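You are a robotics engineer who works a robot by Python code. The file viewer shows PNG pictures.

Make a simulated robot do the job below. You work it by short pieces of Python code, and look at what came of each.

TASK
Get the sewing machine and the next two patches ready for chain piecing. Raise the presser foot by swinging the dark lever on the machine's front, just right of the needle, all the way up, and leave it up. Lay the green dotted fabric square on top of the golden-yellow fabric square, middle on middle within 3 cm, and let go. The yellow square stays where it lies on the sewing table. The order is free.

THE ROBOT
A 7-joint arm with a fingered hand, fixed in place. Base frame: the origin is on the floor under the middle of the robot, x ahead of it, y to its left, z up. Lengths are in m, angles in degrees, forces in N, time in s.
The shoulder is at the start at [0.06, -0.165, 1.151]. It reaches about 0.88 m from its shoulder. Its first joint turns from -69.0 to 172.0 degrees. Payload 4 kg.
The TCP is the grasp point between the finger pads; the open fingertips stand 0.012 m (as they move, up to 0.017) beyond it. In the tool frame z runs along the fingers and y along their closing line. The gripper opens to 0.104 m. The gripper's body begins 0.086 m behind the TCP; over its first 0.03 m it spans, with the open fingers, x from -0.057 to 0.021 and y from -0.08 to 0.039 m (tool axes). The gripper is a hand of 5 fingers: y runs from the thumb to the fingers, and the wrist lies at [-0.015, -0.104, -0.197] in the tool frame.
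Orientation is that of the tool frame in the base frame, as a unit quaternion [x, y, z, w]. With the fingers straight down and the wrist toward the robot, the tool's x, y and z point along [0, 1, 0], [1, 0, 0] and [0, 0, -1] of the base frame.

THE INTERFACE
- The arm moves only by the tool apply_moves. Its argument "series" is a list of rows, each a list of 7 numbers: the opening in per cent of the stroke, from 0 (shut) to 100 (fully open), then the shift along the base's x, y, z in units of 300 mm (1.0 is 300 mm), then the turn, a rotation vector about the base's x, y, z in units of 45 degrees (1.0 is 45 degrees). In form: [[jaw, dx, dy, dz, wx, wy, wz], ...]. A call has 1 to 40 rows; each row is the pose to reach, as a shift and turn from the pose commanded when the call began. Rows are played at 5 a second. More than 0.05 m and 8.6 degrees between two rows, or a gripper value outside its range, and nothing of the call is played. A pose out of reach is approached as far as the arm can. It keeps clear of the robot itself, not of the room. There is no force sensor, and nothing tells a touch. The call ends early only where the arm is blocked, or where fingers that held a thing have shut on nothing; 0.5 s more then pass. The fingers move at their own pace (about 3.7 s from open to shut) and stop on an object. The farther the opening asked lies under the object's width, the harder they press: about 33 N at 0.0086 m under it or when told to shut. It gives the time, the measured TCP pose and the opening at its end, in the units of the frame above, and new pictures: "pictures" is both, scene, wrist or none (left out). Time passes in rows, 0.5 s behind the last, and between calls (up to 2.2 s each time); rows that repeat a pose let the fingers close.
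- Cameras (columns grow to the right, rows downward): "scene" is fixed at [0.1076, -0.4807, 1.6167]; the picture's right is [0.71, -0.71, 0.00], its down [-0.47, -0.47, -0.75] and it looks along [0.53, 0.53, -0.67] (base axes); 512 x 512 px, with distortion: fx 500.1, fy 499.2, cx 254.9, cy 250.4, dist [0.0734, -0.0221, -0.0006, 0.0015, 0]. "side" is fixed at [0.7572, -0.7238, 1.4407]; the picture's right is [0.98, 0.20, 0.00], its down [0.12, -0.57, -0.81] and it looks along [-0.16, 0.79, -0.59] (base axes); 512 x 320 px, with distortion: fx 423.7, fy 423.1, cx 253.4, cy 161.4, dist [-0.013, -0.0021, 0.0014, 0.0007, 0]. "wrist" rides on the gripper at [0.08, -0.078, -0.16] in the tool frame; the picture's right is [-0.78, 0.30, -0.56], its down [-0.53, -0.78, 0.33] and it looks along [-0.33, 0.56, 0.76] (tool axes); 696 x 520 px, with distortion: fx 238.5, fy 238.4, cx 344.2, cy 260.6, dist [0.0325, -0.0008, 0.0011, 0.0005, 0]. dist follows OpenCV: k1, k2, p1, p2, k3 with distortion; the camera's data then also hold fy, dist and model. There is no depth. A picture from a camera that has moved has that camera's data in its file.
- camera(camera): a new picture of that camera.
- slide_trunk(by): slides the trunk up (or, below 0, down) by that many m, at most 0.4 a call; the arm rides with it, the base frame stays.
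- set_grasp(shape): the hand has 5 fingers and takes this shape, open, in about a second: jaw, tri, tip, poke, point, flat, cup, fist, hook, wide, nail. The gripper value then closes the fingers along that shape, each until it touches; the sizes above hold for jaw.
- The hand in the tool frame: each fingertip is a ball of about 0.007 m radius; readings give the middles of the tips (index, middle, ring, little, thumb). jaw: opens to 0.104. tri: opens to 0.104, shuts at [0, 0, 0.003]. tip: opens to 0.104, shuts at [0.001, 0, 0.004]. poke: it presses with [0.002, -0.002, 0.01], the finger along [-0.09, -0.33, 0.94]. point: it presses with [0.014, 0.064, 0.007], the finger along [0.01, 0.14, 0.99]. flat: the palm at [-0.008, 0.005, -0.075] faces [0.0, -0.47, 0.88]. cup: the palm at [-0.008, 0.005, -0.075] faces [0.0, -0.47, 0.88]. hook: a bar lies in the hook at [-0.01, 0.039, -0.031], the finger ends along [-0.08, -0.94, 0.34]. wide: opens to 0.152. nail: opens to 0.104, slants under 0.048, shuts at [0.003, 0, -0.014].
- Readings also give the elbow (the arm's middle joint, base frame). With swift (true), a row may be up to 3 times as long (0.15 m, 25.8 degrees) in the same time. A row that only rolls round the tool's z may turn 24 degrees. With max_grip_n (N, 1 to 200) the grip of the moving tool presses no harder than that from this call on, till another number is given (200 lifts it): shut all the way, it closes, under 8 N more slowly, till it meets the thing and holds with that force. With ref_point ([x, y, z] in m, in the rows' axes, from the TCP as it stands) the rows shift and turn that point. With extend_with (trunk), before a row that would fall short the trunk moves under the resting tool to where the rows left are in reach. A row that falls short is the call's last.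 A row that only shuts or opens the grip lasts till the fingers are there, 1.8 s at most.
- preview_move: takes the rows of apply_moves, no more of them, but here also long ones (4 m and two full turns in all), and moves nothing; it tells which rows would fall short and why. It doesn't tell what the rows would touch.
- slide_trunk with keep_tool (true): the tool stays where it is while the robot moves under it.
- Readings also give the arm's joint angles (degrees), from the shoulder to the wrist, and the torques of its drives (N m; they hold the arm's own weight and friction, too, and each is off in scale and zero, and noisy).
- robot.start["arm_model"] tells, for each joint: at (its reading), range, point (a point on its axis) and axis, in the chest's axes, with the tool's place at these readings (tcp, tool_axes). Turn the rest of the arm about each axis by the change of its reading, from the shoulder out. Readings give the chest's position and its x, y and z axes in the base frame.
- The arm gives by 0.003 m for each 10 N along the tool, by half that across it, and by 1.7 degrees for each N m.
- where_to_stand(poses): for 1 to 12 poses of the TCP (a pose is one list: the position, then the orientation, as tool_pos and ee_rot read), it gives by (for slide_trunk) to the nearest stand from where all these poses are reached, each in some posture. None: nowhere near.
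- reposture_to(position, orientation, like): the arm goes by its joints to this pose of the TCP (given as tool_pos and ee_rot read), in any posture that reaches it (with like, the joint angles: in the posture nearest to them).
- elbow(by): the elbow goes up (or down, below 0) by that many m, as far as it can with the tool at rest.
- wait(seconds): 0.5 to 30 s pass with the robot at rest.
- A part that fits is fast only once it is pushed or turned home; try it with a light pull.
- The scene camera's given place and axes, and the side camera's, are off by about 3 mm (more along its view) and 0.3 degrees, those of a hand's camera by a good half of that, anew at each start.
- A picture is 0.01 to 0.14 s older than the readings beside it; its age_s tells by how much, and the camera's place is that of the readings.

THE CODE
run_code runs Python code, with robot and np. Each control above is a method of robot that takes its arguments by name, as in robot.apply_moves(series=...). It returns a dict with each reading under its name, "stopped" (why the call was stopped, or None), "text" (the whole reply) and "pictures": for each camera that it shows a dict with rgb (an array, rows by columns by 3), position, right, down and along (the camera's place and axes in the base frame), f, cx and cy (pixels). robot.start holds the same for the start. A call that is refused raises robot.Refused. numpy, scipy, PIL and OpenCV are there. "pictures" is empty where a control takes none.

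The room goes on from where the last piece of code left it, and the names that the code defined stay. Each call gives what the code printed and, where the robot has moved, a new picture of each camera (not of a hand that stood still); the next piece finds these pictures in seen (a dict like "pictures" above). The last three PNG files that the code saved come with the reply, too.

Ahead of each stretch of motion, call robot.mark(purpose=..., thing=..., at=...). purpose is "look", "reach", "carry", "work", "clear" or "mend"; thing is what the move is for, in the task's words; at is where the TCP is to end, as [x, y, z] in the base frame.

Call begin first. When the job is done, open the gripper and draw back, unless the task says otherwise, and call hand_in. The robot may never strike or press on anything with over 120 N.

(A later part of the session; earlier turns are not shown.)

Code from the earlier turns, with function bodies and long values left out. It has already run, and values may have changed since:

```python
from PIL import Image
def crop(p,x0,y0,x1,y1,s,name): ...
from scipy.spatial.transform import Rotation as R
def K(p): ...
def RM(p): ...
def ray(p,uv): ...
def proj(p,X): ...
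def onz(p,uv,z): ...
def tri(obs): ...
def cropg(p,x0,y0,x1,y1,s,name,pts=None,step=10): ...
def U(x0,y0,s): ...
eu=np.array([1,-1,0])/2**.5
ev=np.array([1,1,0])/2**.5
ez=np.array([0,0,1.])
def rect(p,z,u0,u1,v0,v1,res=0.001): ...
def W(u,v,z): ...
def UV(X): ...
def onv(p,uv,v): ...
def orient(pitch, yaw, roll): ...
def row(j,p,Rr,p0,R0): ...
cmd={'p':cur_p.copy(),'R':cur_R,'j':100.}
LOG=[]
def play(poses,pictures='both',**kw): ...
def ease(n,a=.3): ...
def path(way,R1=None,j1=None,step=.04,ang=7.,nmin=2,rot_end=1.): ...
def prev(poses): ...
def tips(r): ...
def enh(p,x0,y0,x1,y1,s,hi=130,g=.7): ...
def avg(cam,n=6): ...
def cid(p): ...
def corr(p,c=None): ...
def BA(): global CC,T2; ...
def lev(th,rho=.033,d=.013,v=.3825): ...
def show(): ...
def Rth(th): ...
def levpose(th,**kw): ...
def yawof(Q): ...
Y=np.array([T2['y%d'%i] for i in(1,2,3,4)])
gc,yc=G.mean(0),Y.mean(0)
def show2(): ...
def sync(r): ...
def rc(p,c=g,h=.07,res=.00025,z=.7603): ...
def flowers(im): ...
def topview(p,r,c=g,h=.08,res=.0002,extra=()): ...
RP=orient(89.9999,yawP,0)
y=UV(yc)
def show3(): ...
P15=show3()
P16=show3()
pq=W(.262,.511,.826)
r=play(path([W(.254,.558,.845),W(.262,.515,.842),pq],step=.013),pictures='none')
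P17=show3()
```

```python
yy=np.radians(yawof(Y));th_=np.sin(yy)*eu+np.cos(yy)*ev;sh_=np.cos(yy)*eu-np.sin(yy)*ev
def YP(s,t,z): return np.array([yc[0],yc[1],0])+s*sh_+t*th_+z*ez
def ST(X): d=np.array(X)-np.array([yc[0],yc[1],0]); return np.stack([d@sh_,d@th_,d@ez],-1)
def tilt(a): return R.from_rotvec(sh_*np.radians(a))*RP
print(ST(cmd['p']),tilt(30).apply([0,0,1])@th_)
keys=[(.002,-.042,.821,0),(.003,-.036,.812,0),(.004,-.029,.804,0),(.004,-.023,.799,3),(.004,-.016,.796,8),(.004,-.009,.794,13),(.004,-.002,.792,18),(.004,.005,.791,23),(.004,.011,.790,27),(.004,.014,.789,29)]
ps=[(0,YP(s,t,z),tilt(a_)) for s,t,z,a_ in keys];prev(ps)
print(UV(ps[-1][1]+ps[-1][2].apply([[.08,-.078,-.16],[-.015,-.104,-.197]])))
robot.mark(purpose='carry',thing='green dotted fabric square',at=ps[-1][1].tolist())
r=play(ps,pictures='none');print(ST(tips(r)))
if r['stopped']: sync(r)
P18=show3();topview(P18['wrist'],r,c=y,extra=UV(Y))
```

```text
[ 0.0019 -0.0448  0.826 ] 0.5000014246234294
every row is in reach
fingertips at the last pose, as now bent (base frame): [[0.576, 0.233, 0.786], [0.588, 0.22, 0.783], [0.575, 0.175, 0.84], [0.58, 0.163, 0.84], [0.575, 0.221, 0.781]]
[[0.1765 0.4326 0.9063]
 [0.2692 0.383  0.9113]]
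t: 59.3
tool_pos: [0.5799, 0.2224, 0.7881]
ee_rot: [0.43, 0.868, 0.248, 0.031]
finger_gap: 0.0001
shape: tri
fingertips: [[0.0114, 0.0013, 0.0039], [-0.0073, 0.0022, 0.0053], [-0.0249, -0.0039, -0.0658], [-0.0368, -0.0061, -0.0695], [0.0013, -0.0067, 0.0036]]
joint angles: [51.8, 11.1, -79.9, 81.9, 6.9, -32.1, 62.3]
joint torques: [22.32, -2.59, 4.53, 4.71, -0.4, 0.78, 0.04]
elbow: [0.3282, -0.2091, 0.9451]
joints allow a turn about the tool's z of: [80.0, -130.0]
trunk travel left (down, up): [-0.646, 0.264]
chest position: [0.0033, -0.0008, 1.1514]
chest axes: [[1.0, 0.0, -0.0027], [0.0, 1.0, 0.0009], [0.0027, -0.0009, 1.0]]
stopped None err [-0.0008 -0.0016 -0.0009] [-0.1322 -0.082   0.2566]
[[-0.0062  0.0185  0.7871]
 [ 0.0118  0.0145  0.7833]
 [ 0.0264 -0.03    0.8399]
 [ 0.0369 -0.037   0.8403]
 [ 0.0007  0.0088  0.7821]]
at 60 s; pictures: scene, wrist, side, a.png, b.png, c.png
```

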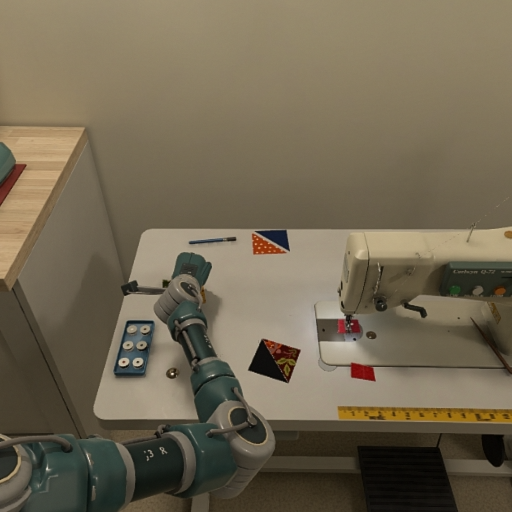

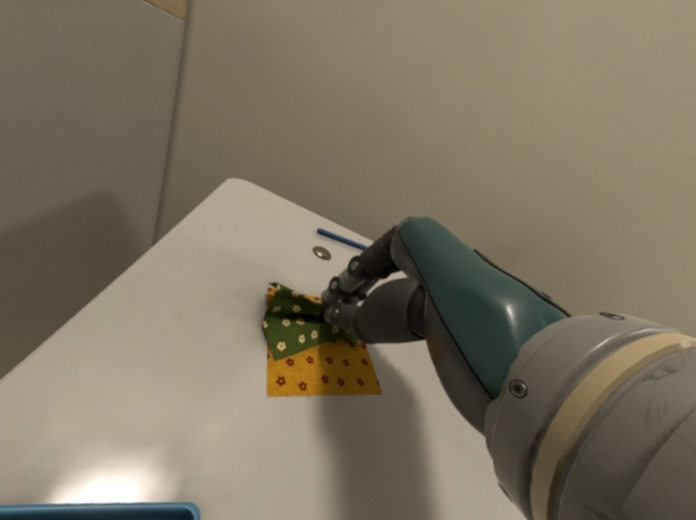

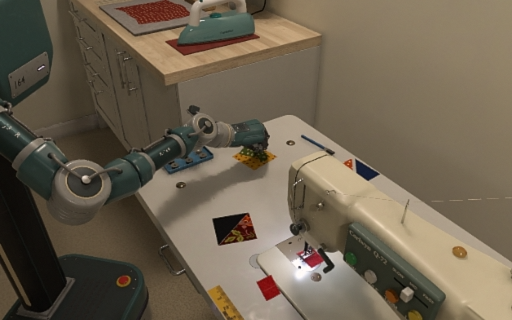

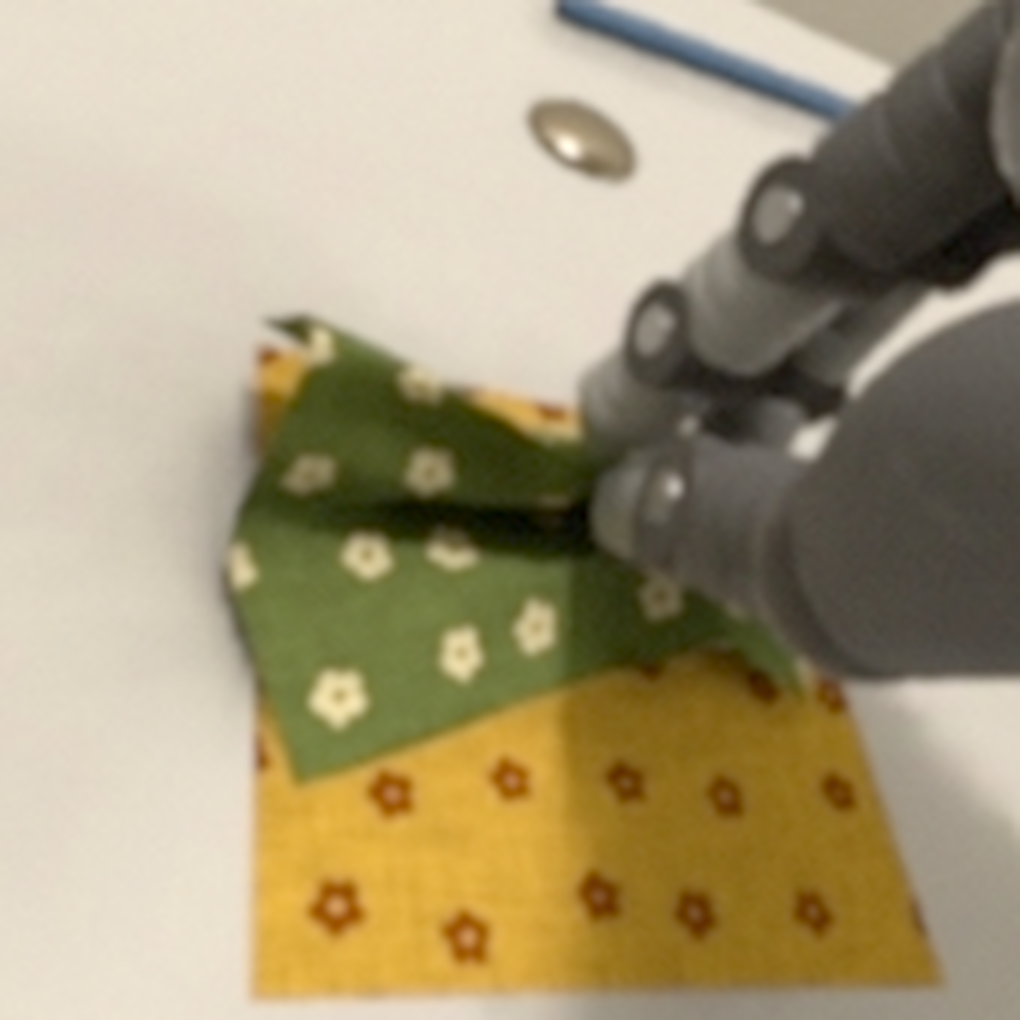

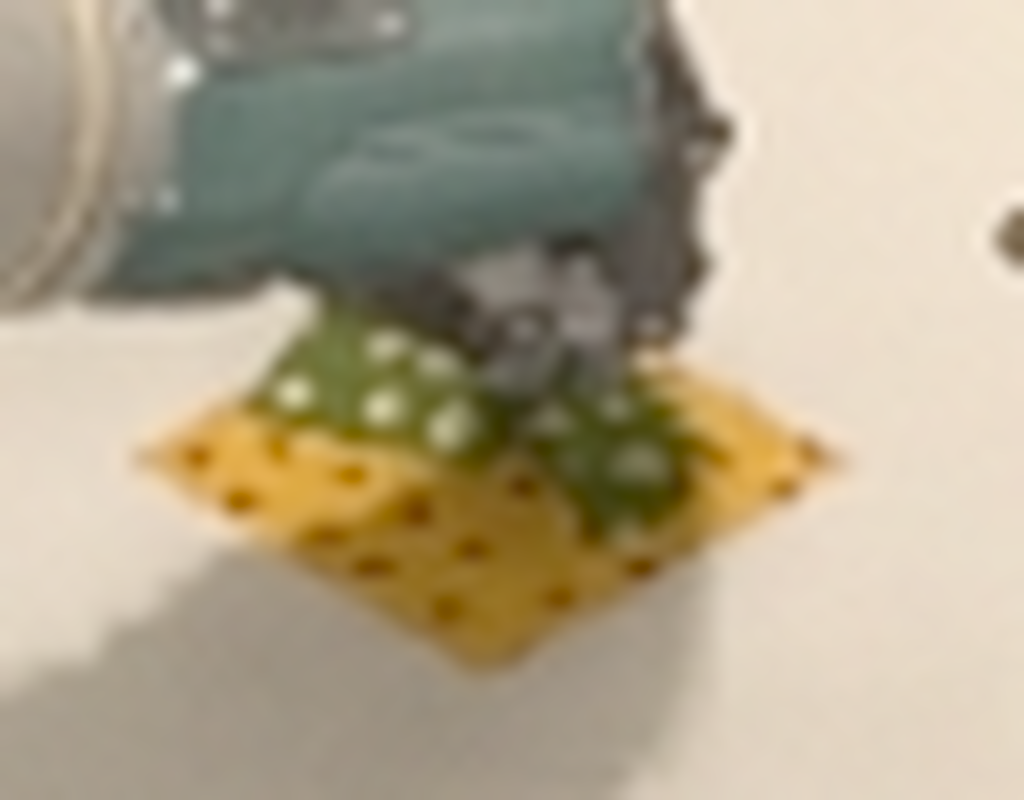

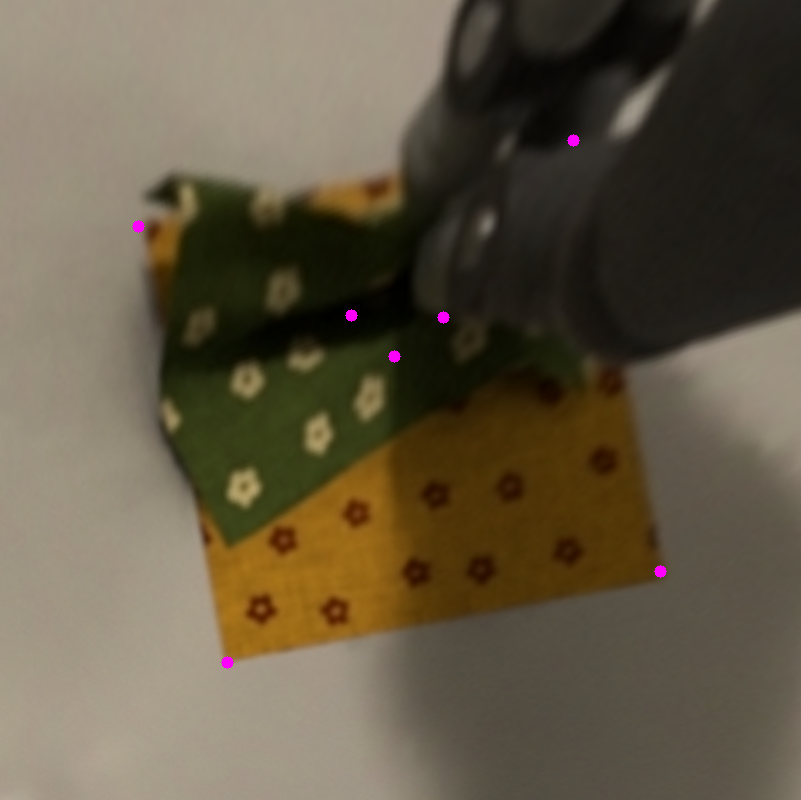

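```python
a=U(225,230,6);b=U(224,128,16)
def tt(Pk,L):
    w=corr(Pk['wrist']);s_=corr(Pk['side'])
    for n,qa,qb in L:
        X,e=tri([(w,a(*qa)),(s_,b(*qb))]);print(n,(ST(X)*1000-[0,0,760]).round(1),np.abs(e).max().round(2))
tt(P18,[('7,8',(338,695),(293,392)),('25,9',(460,653),(385,405)),('37,9',(535,628),(452,427)),('17,24',(367,555),(385,345)),('29,23',(452,548),(433,362)),('57,9',(660,600),(550,420)),('70,9',(738,607),(640,462)),('g3',(805,697),(615,548)),('g4',(300,785),(243,405))])
print('P17');tt(P17,[('17,24',(347,540),(95,322)),('29,23',(423,540),(146,355)),('7,39',(310,492),(63,220)),('21,44',(428,483),(131,243)),('46,27',(540,503),(248,367)),('70,9',(627,595),(300,512)),('0,55',(305,378),(97,143))])
print(ST(LOG[-2]['tool_pos']))
print('P15');tt(P15,[('7,8',(278,680),(303,353)),('25,9',(405,643),(393,378)),('37,9',(487,620),(457,398)),('17,24',(357,545),(395,300)),('29,23',(440,548),(447,325)),('7,39',(310,465),(379,213)),('21,44',(430,467),(446,235)),('46,27',(541,515),(539,353)),('57,9',(611,632),(532,428)),('70,9',(679,640),(576,456))])
print(ST(LOG[-4]['tool_pos']))
Image.fromarray(enh(avg('side',4),232,138,280,174,22,hi=130,g=.6)).save('b.png')
```

```text
7,8 [-35.8 -13.    3.8] 0.23
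25,9 [-20.1  -6.6   4.9] 0.01
37,9 [-8.4 -1.3  4.1] 0.19
17,24 [-32.    5.3   6.3] 0.1
29,23 [-21.    6.7   7.9] 0.26
57,9 [9.1 2.  9. ] 0.88
70,9 [25.7  5.8  5.1] 1.35
g3 [35.1 -6.7  2.3] 0.15
g4 [-40.  -23.    2.2] 0.3
P17
17,24 [-35.9 -58.1  39.9] 0.22
29,23 [-24.6 -56.6  38.1] 0.32
7,39 [-46.2 -55.7  54.3] 0.13
21,44 [-31.7 -52.8  55.5] 0.3
46,27 [ -8.1 -49.7  40. ] 0.06
70,9 [ 14.5 -58.9  26.9] 0.27
0,55 [-51.1 -44.   61.8] 0.09
[ 0.0021 -0.0451  0.825 ]
P15
7,8 [-38.8  -7.6   7.5] 0.2
25,9 [-22.5  -1.9   7.3] 0.11
37,9 [-10.7   2.1   6.9] 0.1
17,24 [-33.    8.8  13.6] 0.1
29,23 [-21.3   9.8  13.3] 0.01
7,39 [-43.7  15.8  23.7] 0.17
21,44 [-28.8  17.4  25.3] 0.12
46,27 [-5.8 16.5 11.5] 0.11
57,9 [7.5 1.7 9.7] 0.02
70,9 [18.9  1.5 10. ] 0.18
[0.0047 0.0223 0.7945]
at 60 s; pictures: b.png
```

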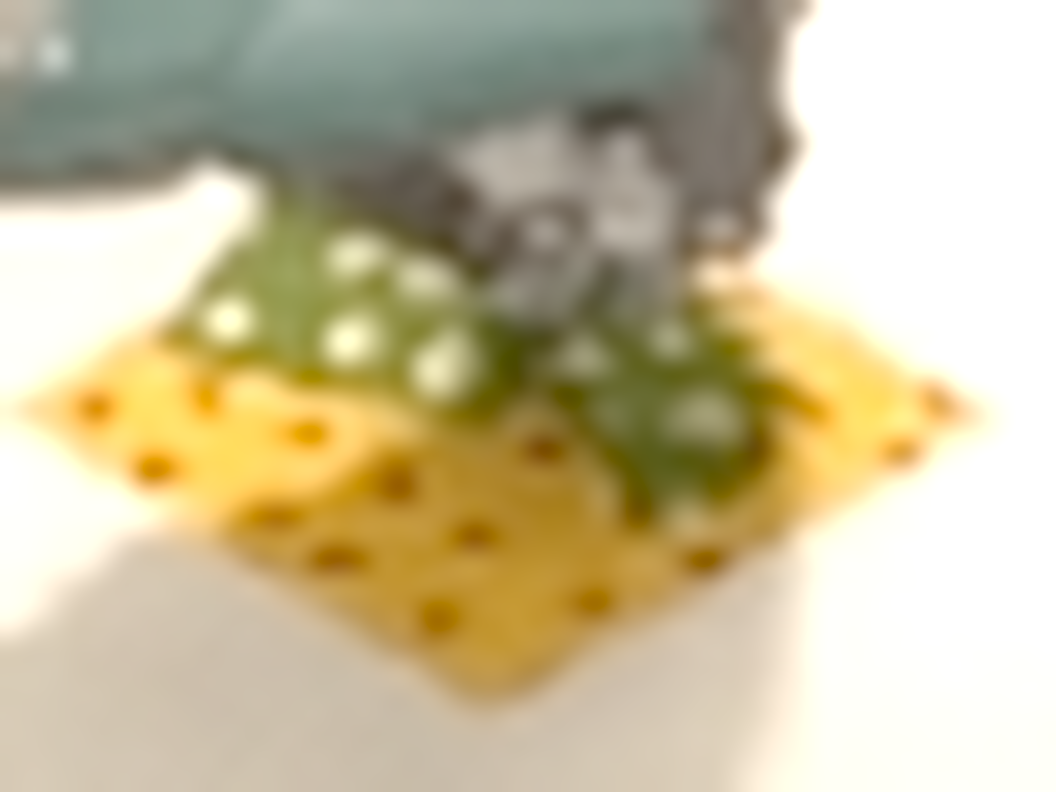

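```python
keys=[(.004,.013,.786,29),(.004,.010,.782,29),(.005,.005,.780,26),(.005,-.001,.779,21),(.006,-.007,.778,16),(.006,-.010,.778,13)]
ps=[(0,YP(s,t,z),tilt(a_)) for s,t,z,a_ in keys]
robot.mark(purpose='carry',thing='green dotted fabric square',at=ps[-1][1].tolist())
r=play(ps,pictures='none');print(ST(tips(r)))
if r['stopped']: sync(r)
P19=show3();topview(P19['wrist'],r,c=y,extra=UV(Y))
```

```text
t: 61.8
tool_pos: [0.5701, 0.2024, 0.7757]
ee_rot: [0.444, 0.889, 0.113, 0.014]
finger_gap: 0.0001
shape: tri
fingertips: [[0.0114, 0.0013, 0.0039], [-0.0073, 0.0022, 0.0053], [-0.0249, -0.0039, -0.0658], [-0.0368, -0.0061, -0.0695], [0.0013, -0.0067, 0.0036]]
joint angles: [61.3, 9.9, -87.0, 81.8, 27.5, -44.6, 53.5]
joint torques: [24.8, -1.95, 4.54, 2.79, -0.29, 0.68, -0.02]
elbow: [0.3599, -0.2028, 0.9912]
joints allow a turn about the tool's z of: [110.0, -20.0]
trunk travel left (down, up): [-0.646, 0.264]
chest position: [0.0034, -0.0008, 1.1514]
chest axes: [[1.0, 0.0, -0.0028], [0.0, 1.0, 0.0009], [0.0028, -0.0009, 1.0]]
stopped None err [ 0.0009 -0.0004 -0.0023] [ 0.0557 -0.0487 -0.0796]
[[-0.0033 -0.004   0.773 ]
 [ 0.0146 -0.009   0.7705]
 [ 0.0291 -0.0364  0.8371]
 [ 0.0396 -0.0432  0.8393]
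 [ 0.0036 -0.0148  0.7709]]
at 62 s; pictures: scene, wrist, side, a.png, b.png, c.png
```

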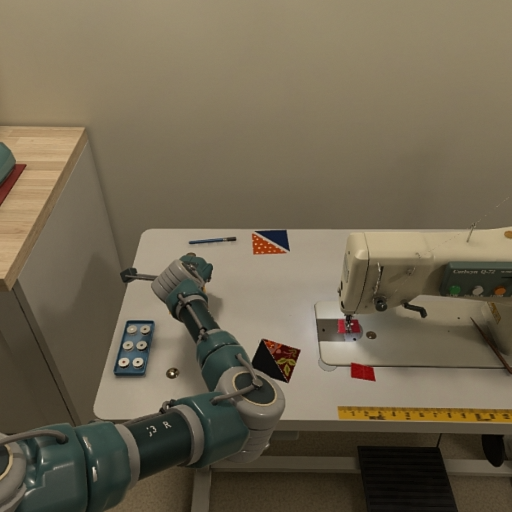

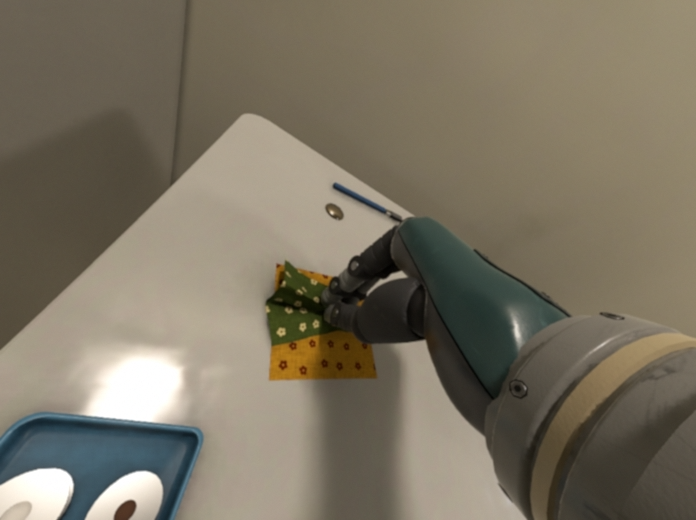

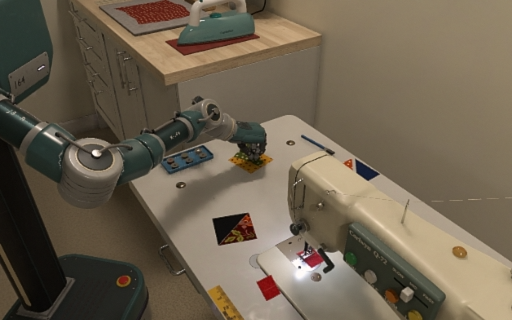

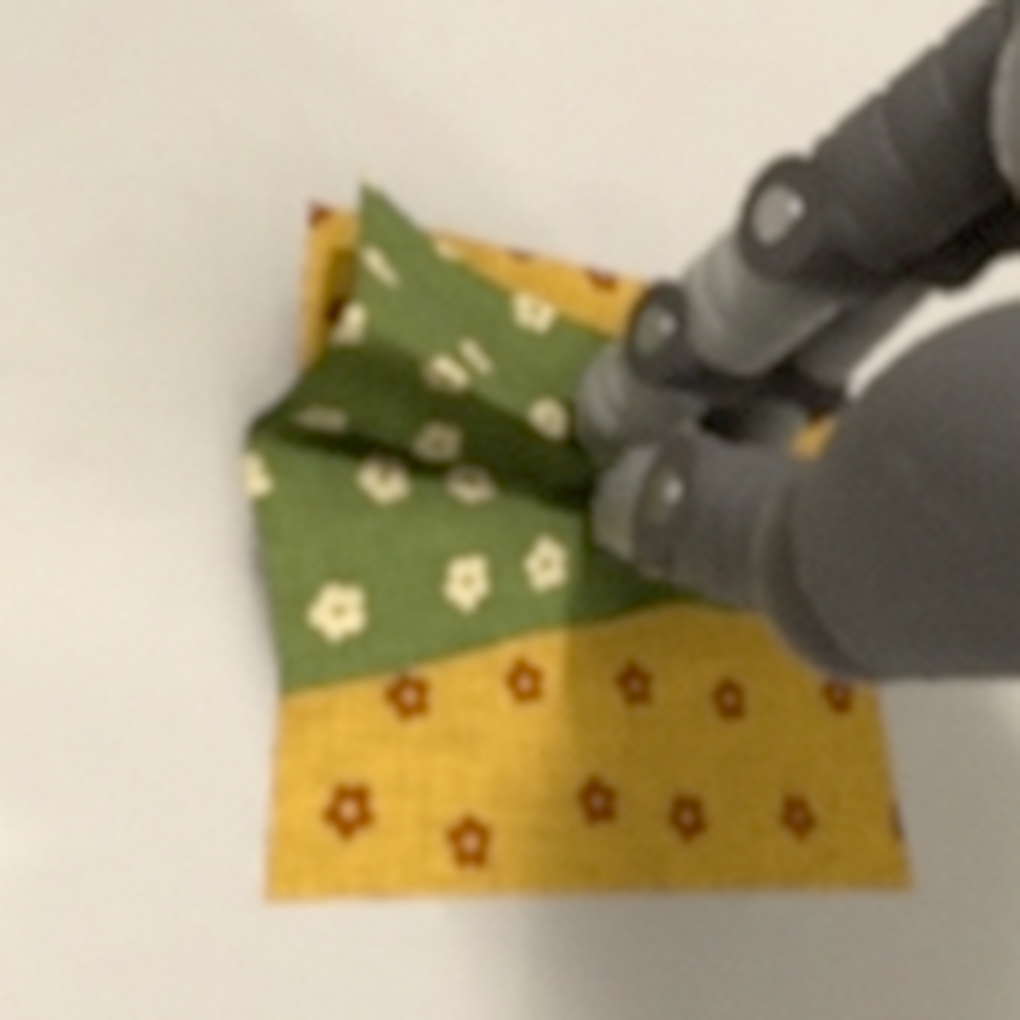

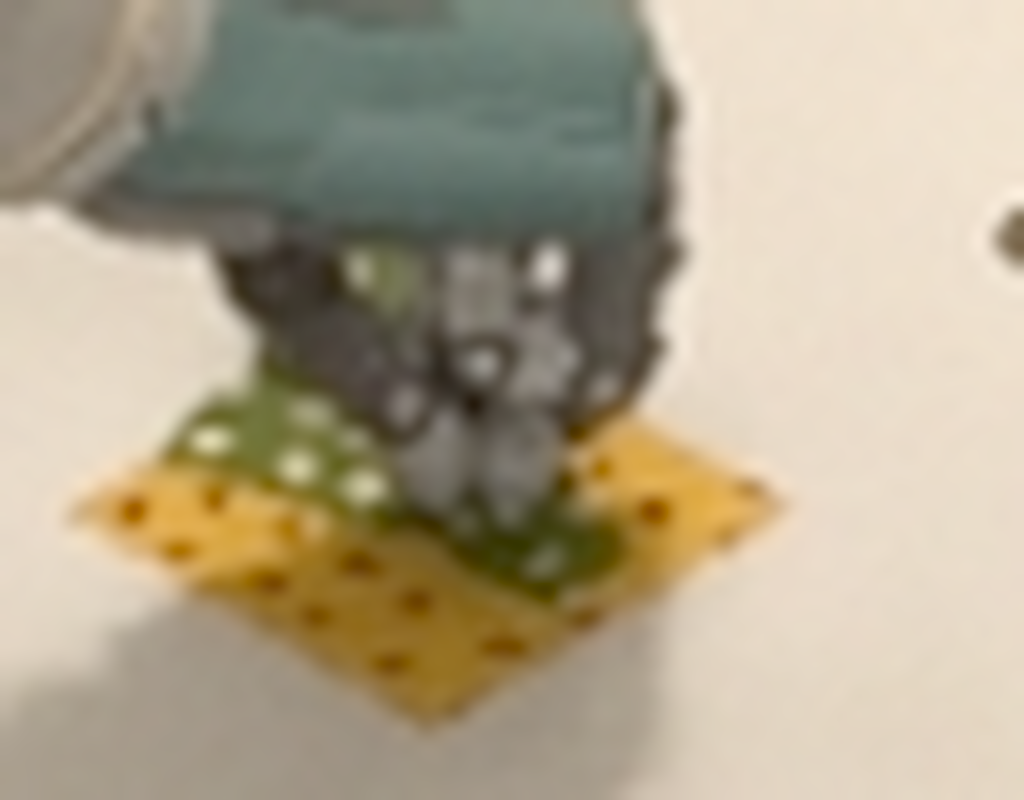

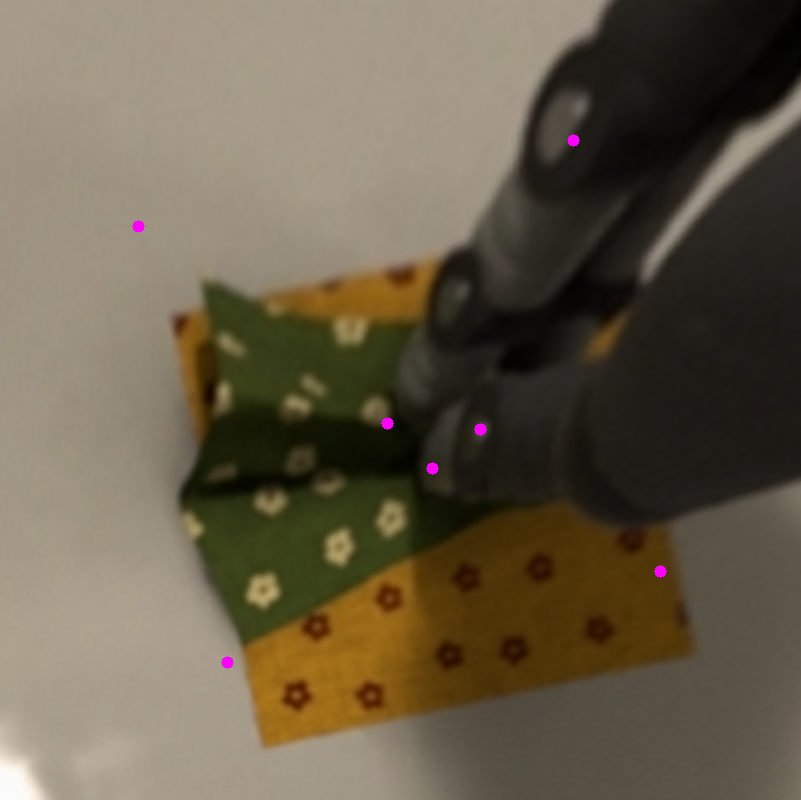

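```python
keys=[(0,.006,-.009,.7775,9),(0,.005,-.008,.776,4),(0,.005,-.007,.7735,-.5),(18,.004,-.006,.7728,-.5),(18,.004,-.006,.7728,-.5),(18,.004,-.006,.7728,-.5)]
ps=[(j,YP(s,t,z),tilt(a_)) for j,s,t,z,a_ in keys]
robot.mark(purpose='mend',thing='green dotted fabric square',at=ps[-1][1].tolist())
r=play(ps,pictures='none');print(ST(tips(r)))
if r['stopped']: sync(r)
P20=show3();topview(P20['wrist'],r,c=y,extra=UV(Y))
```

```text
t: 63.5
tool_pos: [0.5692, 0.2077, 0.7722]
ee_rot: [0.447, 0.894, -0.003, 0.001]
finger_gap: 0.0251
shape: tri
fingertips: [[0.0073, 0.0215, 0.0024], [-0.0087, 0.0182, 0.0025], [-0.0247, -0.0067, -0.0552], [-0.0358, -0.0074, -0.0624], [0.0001, -0.0179, 0.0031]]
joint angles: [67.8, 2.5, -90.4, 72.6, 43.7, -53.7, 44.5]
joint torques: [23.77, -0.87, 4.02, 2.58, -0.32, 0.35, 0.05]
elbow: [0.3767, -0.1602, 1.0187]
joints allow a turn about the tool's z of: [80.0, -70.0]
trunk travel left (down, up): [-0.646, 0.264]
chest position: [0.0036, -0.0008, 1.1509]
chest axes: [[1.0, 0.0, -0.0027], [0.0, 1.0, 0.0007], [0.0027, -0.0007, 1.0]]
stopped None err [-0.0005  0.0004 -0.0006] [ 0.0577 -0.2253 -0.1294]
[[ 0.0037  0.0168  0.7697]
 [ 0.0177  0.0083  0.7697]
 [ 0.0242 -0.0202  0.8275]
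 [ 0.0344 -0.0246  0.8348]
 [-0.0028 -0.0228  0.7692]]
at 64 s; pictures: scene, wrist, side, a.png, b.png, c.png
```

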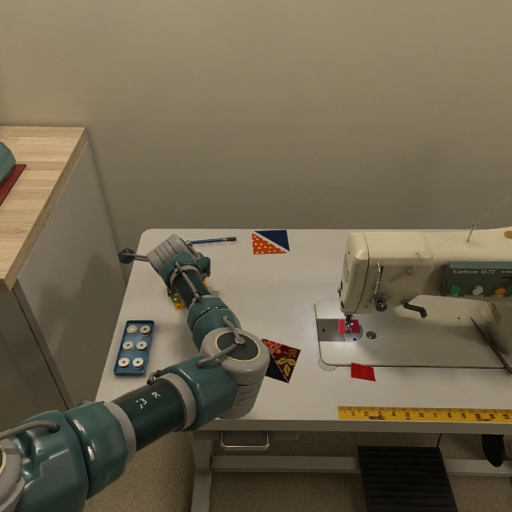

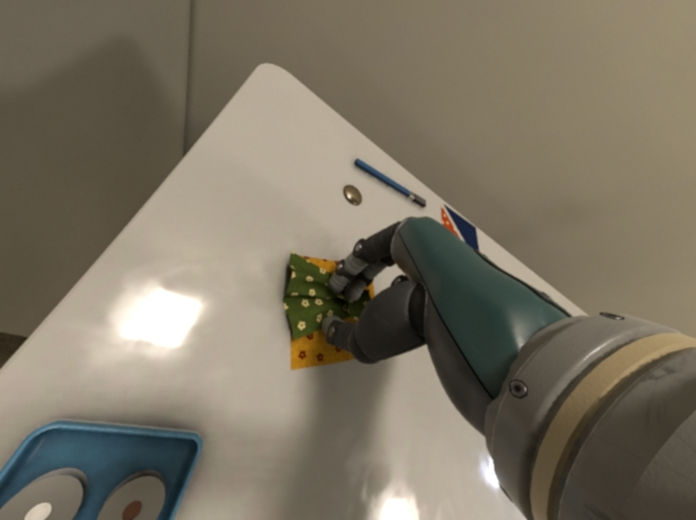

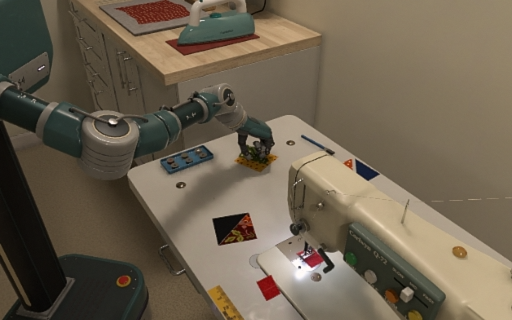

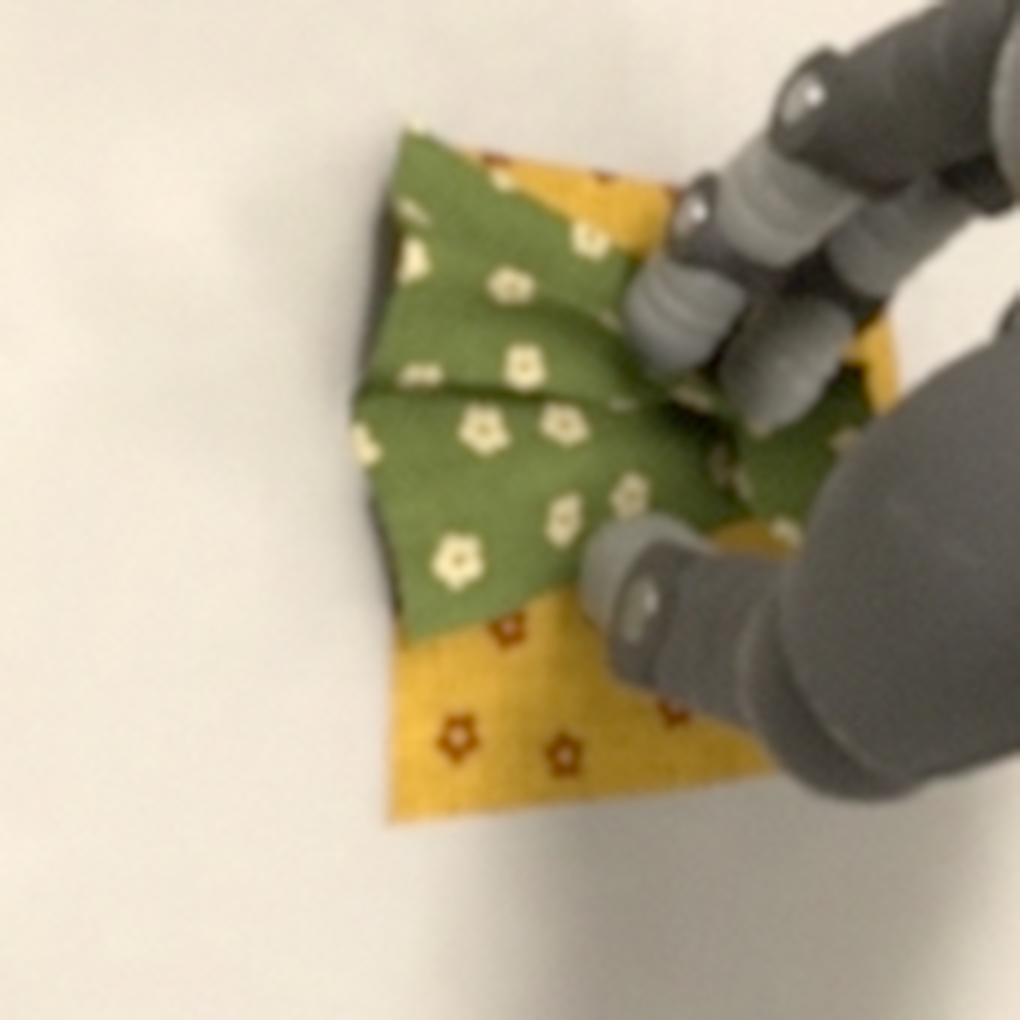

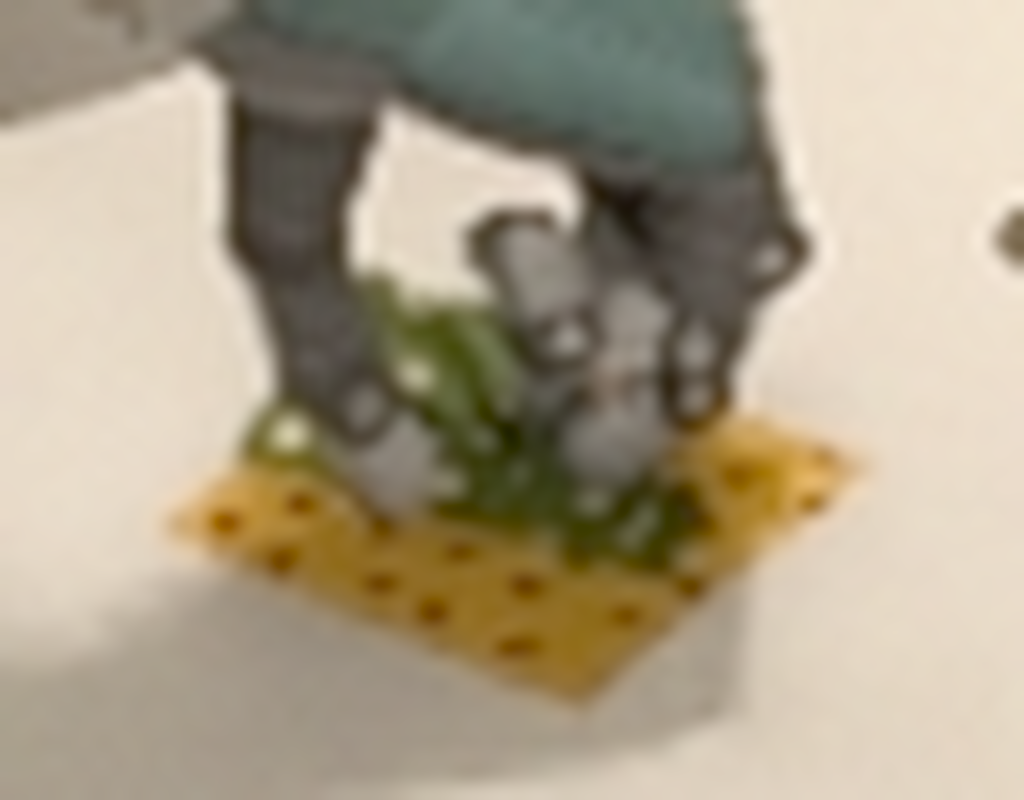

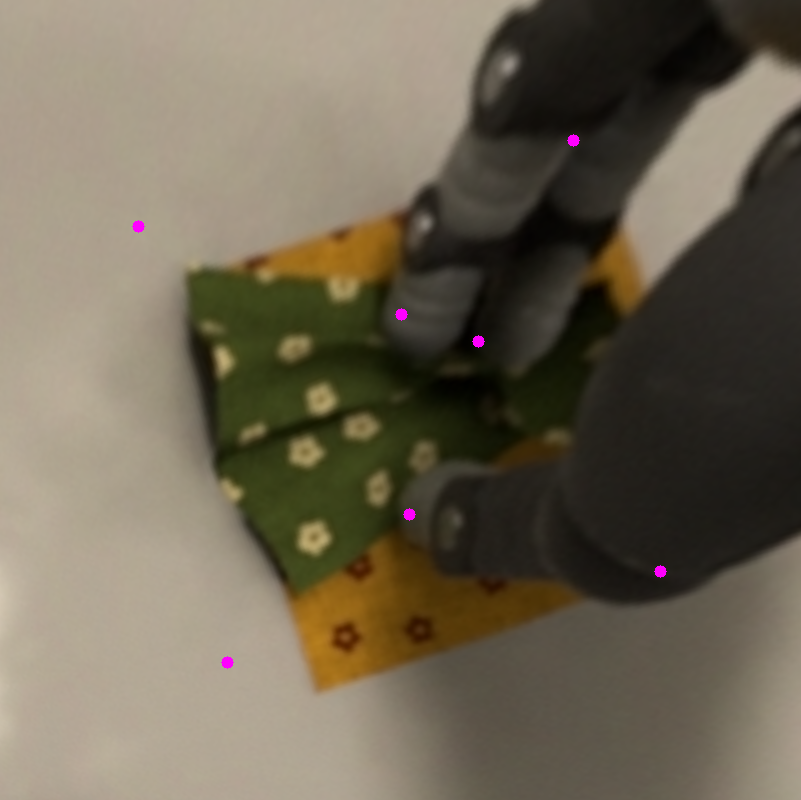

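```python
pq=YP(.008,-.002,.803)
robot.mark(purpose='mend',thing='green dotted fabric square',at=pq.tolist())
r=play(path([YP(.004,-.006,.795),pq],tilt(0),step=.011),pictures='none');print(ST(tips(r)))
if r['stopped']: sync(r)
P21=show3();topview(P21['wrist'],r,c=y,extra=UV(Y))
```

```text
t: 65.4
tool_pos: [0.5754, 0.2076, 0.8025]
ee_rot: [0.448, 0.894, 0.0, 0.002]
finger_gap: 0.0179
shape: tri
fingertips: [[0.009, 0.0159, 0.004], [-0.0086, 0.0166, 0.0039], [-0.0252, -0.0079, -0.0544], [-0.0358, -0.0074, -0.0624], [0.0001, -0.0173, 0.003]]
joint angles: [70.0, 3.0, -88.4, 74.3, 45.7, -56.0, 43.6]
joint torques: [26.33, -1.89, 4.54, 2.33, -0.32, 0.64, -0.02]
elbow: [0.3775, -0.1634, 1.033]
joints allow a turn about the tool's z of: [80.0, -80.0]
trunk travel left (down, up): [-0.646, 0.264]
chest position: [0.0041, -0.0006, 1.1509]
chest axes: [[1.0, 0.0, -0.0031], [0.0, 1.0, 0.0006], [0.0031, -0.0006, 1.0]]
stopped None err [ 0.0002 -0.0008 -0.0005] [-0.1023 -0.205  -0.2326]
[[ 0.0055  0.0154  0.7985]
 [ 0.0223  0.0101  0.7987]
 [ 0.0294 -0.0186  0.857 ]
 [ 0.0395 -0.0217  0.865 ]
 [ 0.0026 -0.0188  0.7995]]
at 65 s; pictures: scene, wrist, side, a.png, b.png, c.png
```

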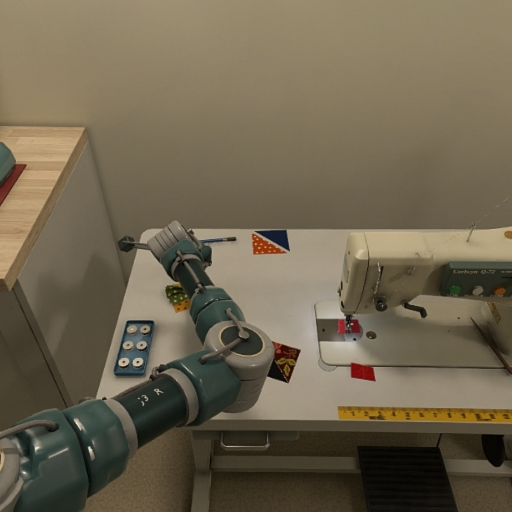

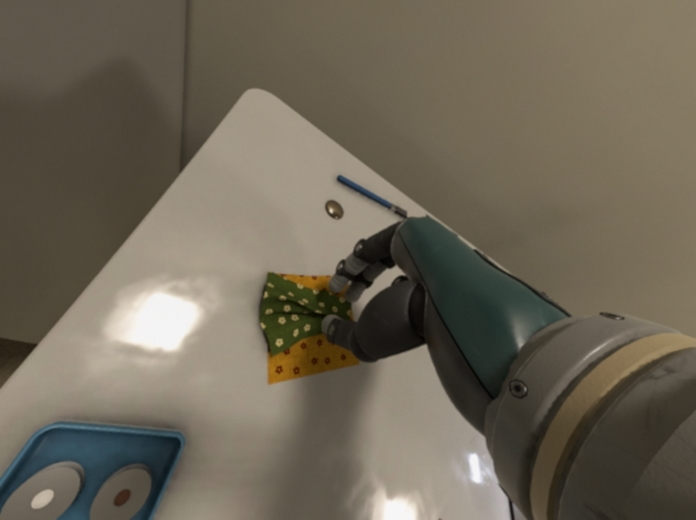

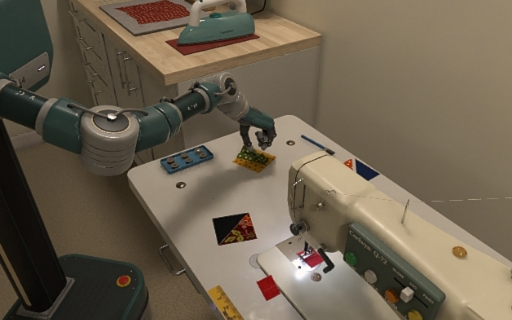

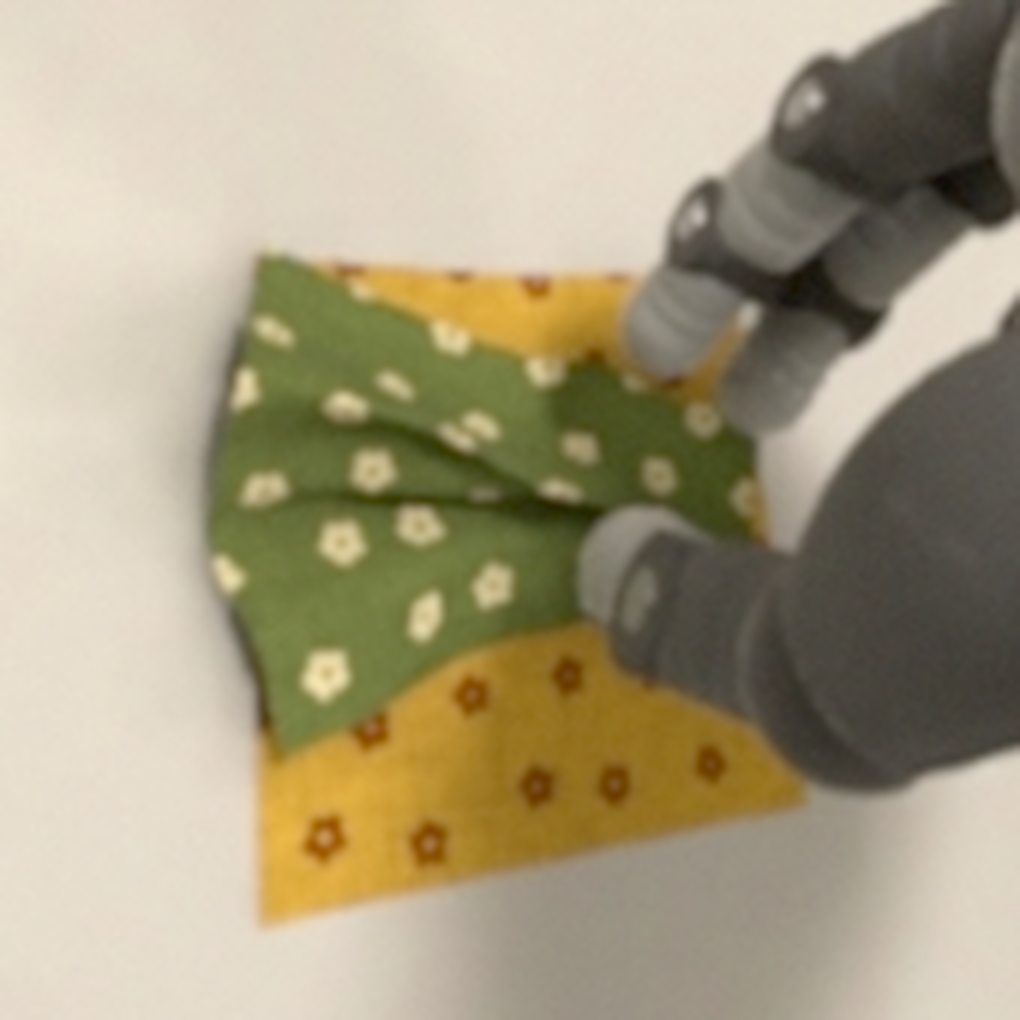

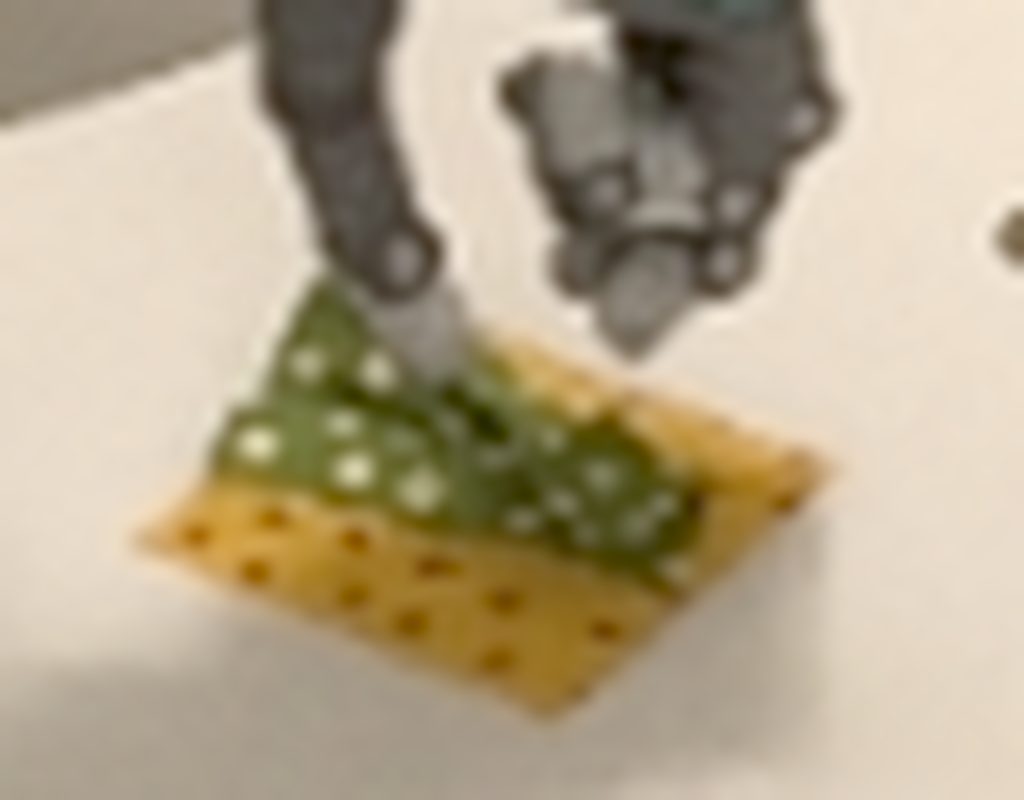

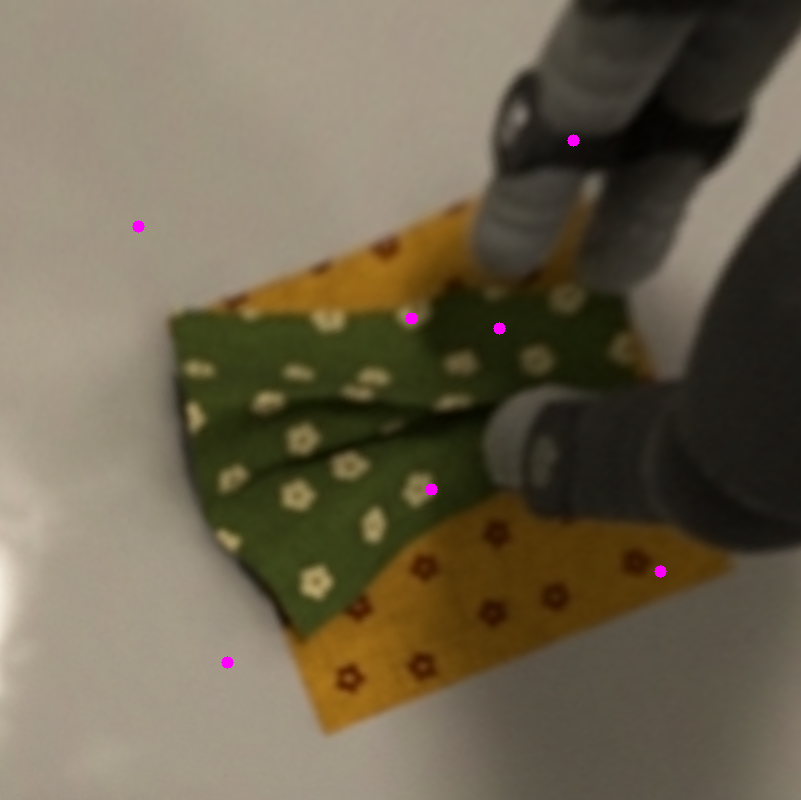

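```python
def YU(du,dv,z): return W(y[0]+du,y[1]+dv,z)
RS=orient(89.5,-12,0)
p_=YU(.0135,.0005,.7712)
ps=path([YU(.0135,.0005,.80),YU(.0135,.0005,.785),p_],RS,j1=12.5,step=.008,ang=6,rot_end=.55)
ps+=[(j,p_,RS) for j in (12.5,17,22,27,31)]
robot.mark(purpose='mend',thing='green dotted fabric square',at=p_.tolist())
r=play(ps,pictures='none');print(UV(tips(r))-[y[0],y[1],0])
if r['stopped']: sync(r)
P22=show3();topview(P22['wrist'],r,c=y,extra=UV(Y))
```

```text
t: 69.1
tool_pos: [0.5801, 0.2048, 0.7724]
ee_rot: [0.285, 0.959, 0.003, 0.002]
finger_gap: 0.033
shape: tri
fingertips: [[0.0082, 0.0192, 0.0023], [-0.009, 0.0222, 0.0026], [-0.0253, -0.0075, -0.0572], [-0.0352, -0.0078, -0.0645], [0.0, -0.0197, 0.001]]
joint angles: [68.7, 3.7, -89.6, 66.3, 64.2, -43.6, 10.3]
joint torques: [24.41, -1.02, 3.72, 1.9, -0.17, 0.8, 0.05]
elbow: [0.3774, -0.1674, 1.0279]
joints allow a turn about the tool's z of: [100.0, -50.0]
trunk travel left (down, up): [-0.646, 0.264]
chest position: [0.0036, -0.0009, 1.1511]
chest axes: [[1.0, -0.0001, -0.0026], [0.0001, 1.0, 0.0009], [0.0026, -0.0009, 1.0]]
stopped None err [ 0.0005 -0.0005  0.0012] [-0.1547 -0.0445 -0.1028]
[[ 0.0022  0.0176  0.7702]
 [ 0.0184  0.0241  0.77  ]
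 [ 0.0405 -0.002   0.8296]
 [ 0.0502 -0.0003  0.8369]
 [ 0.0183 -0.0187  0.7713]]
at 70 s; pictures: scene, wrist, side, a.png, b.png, c.png
```

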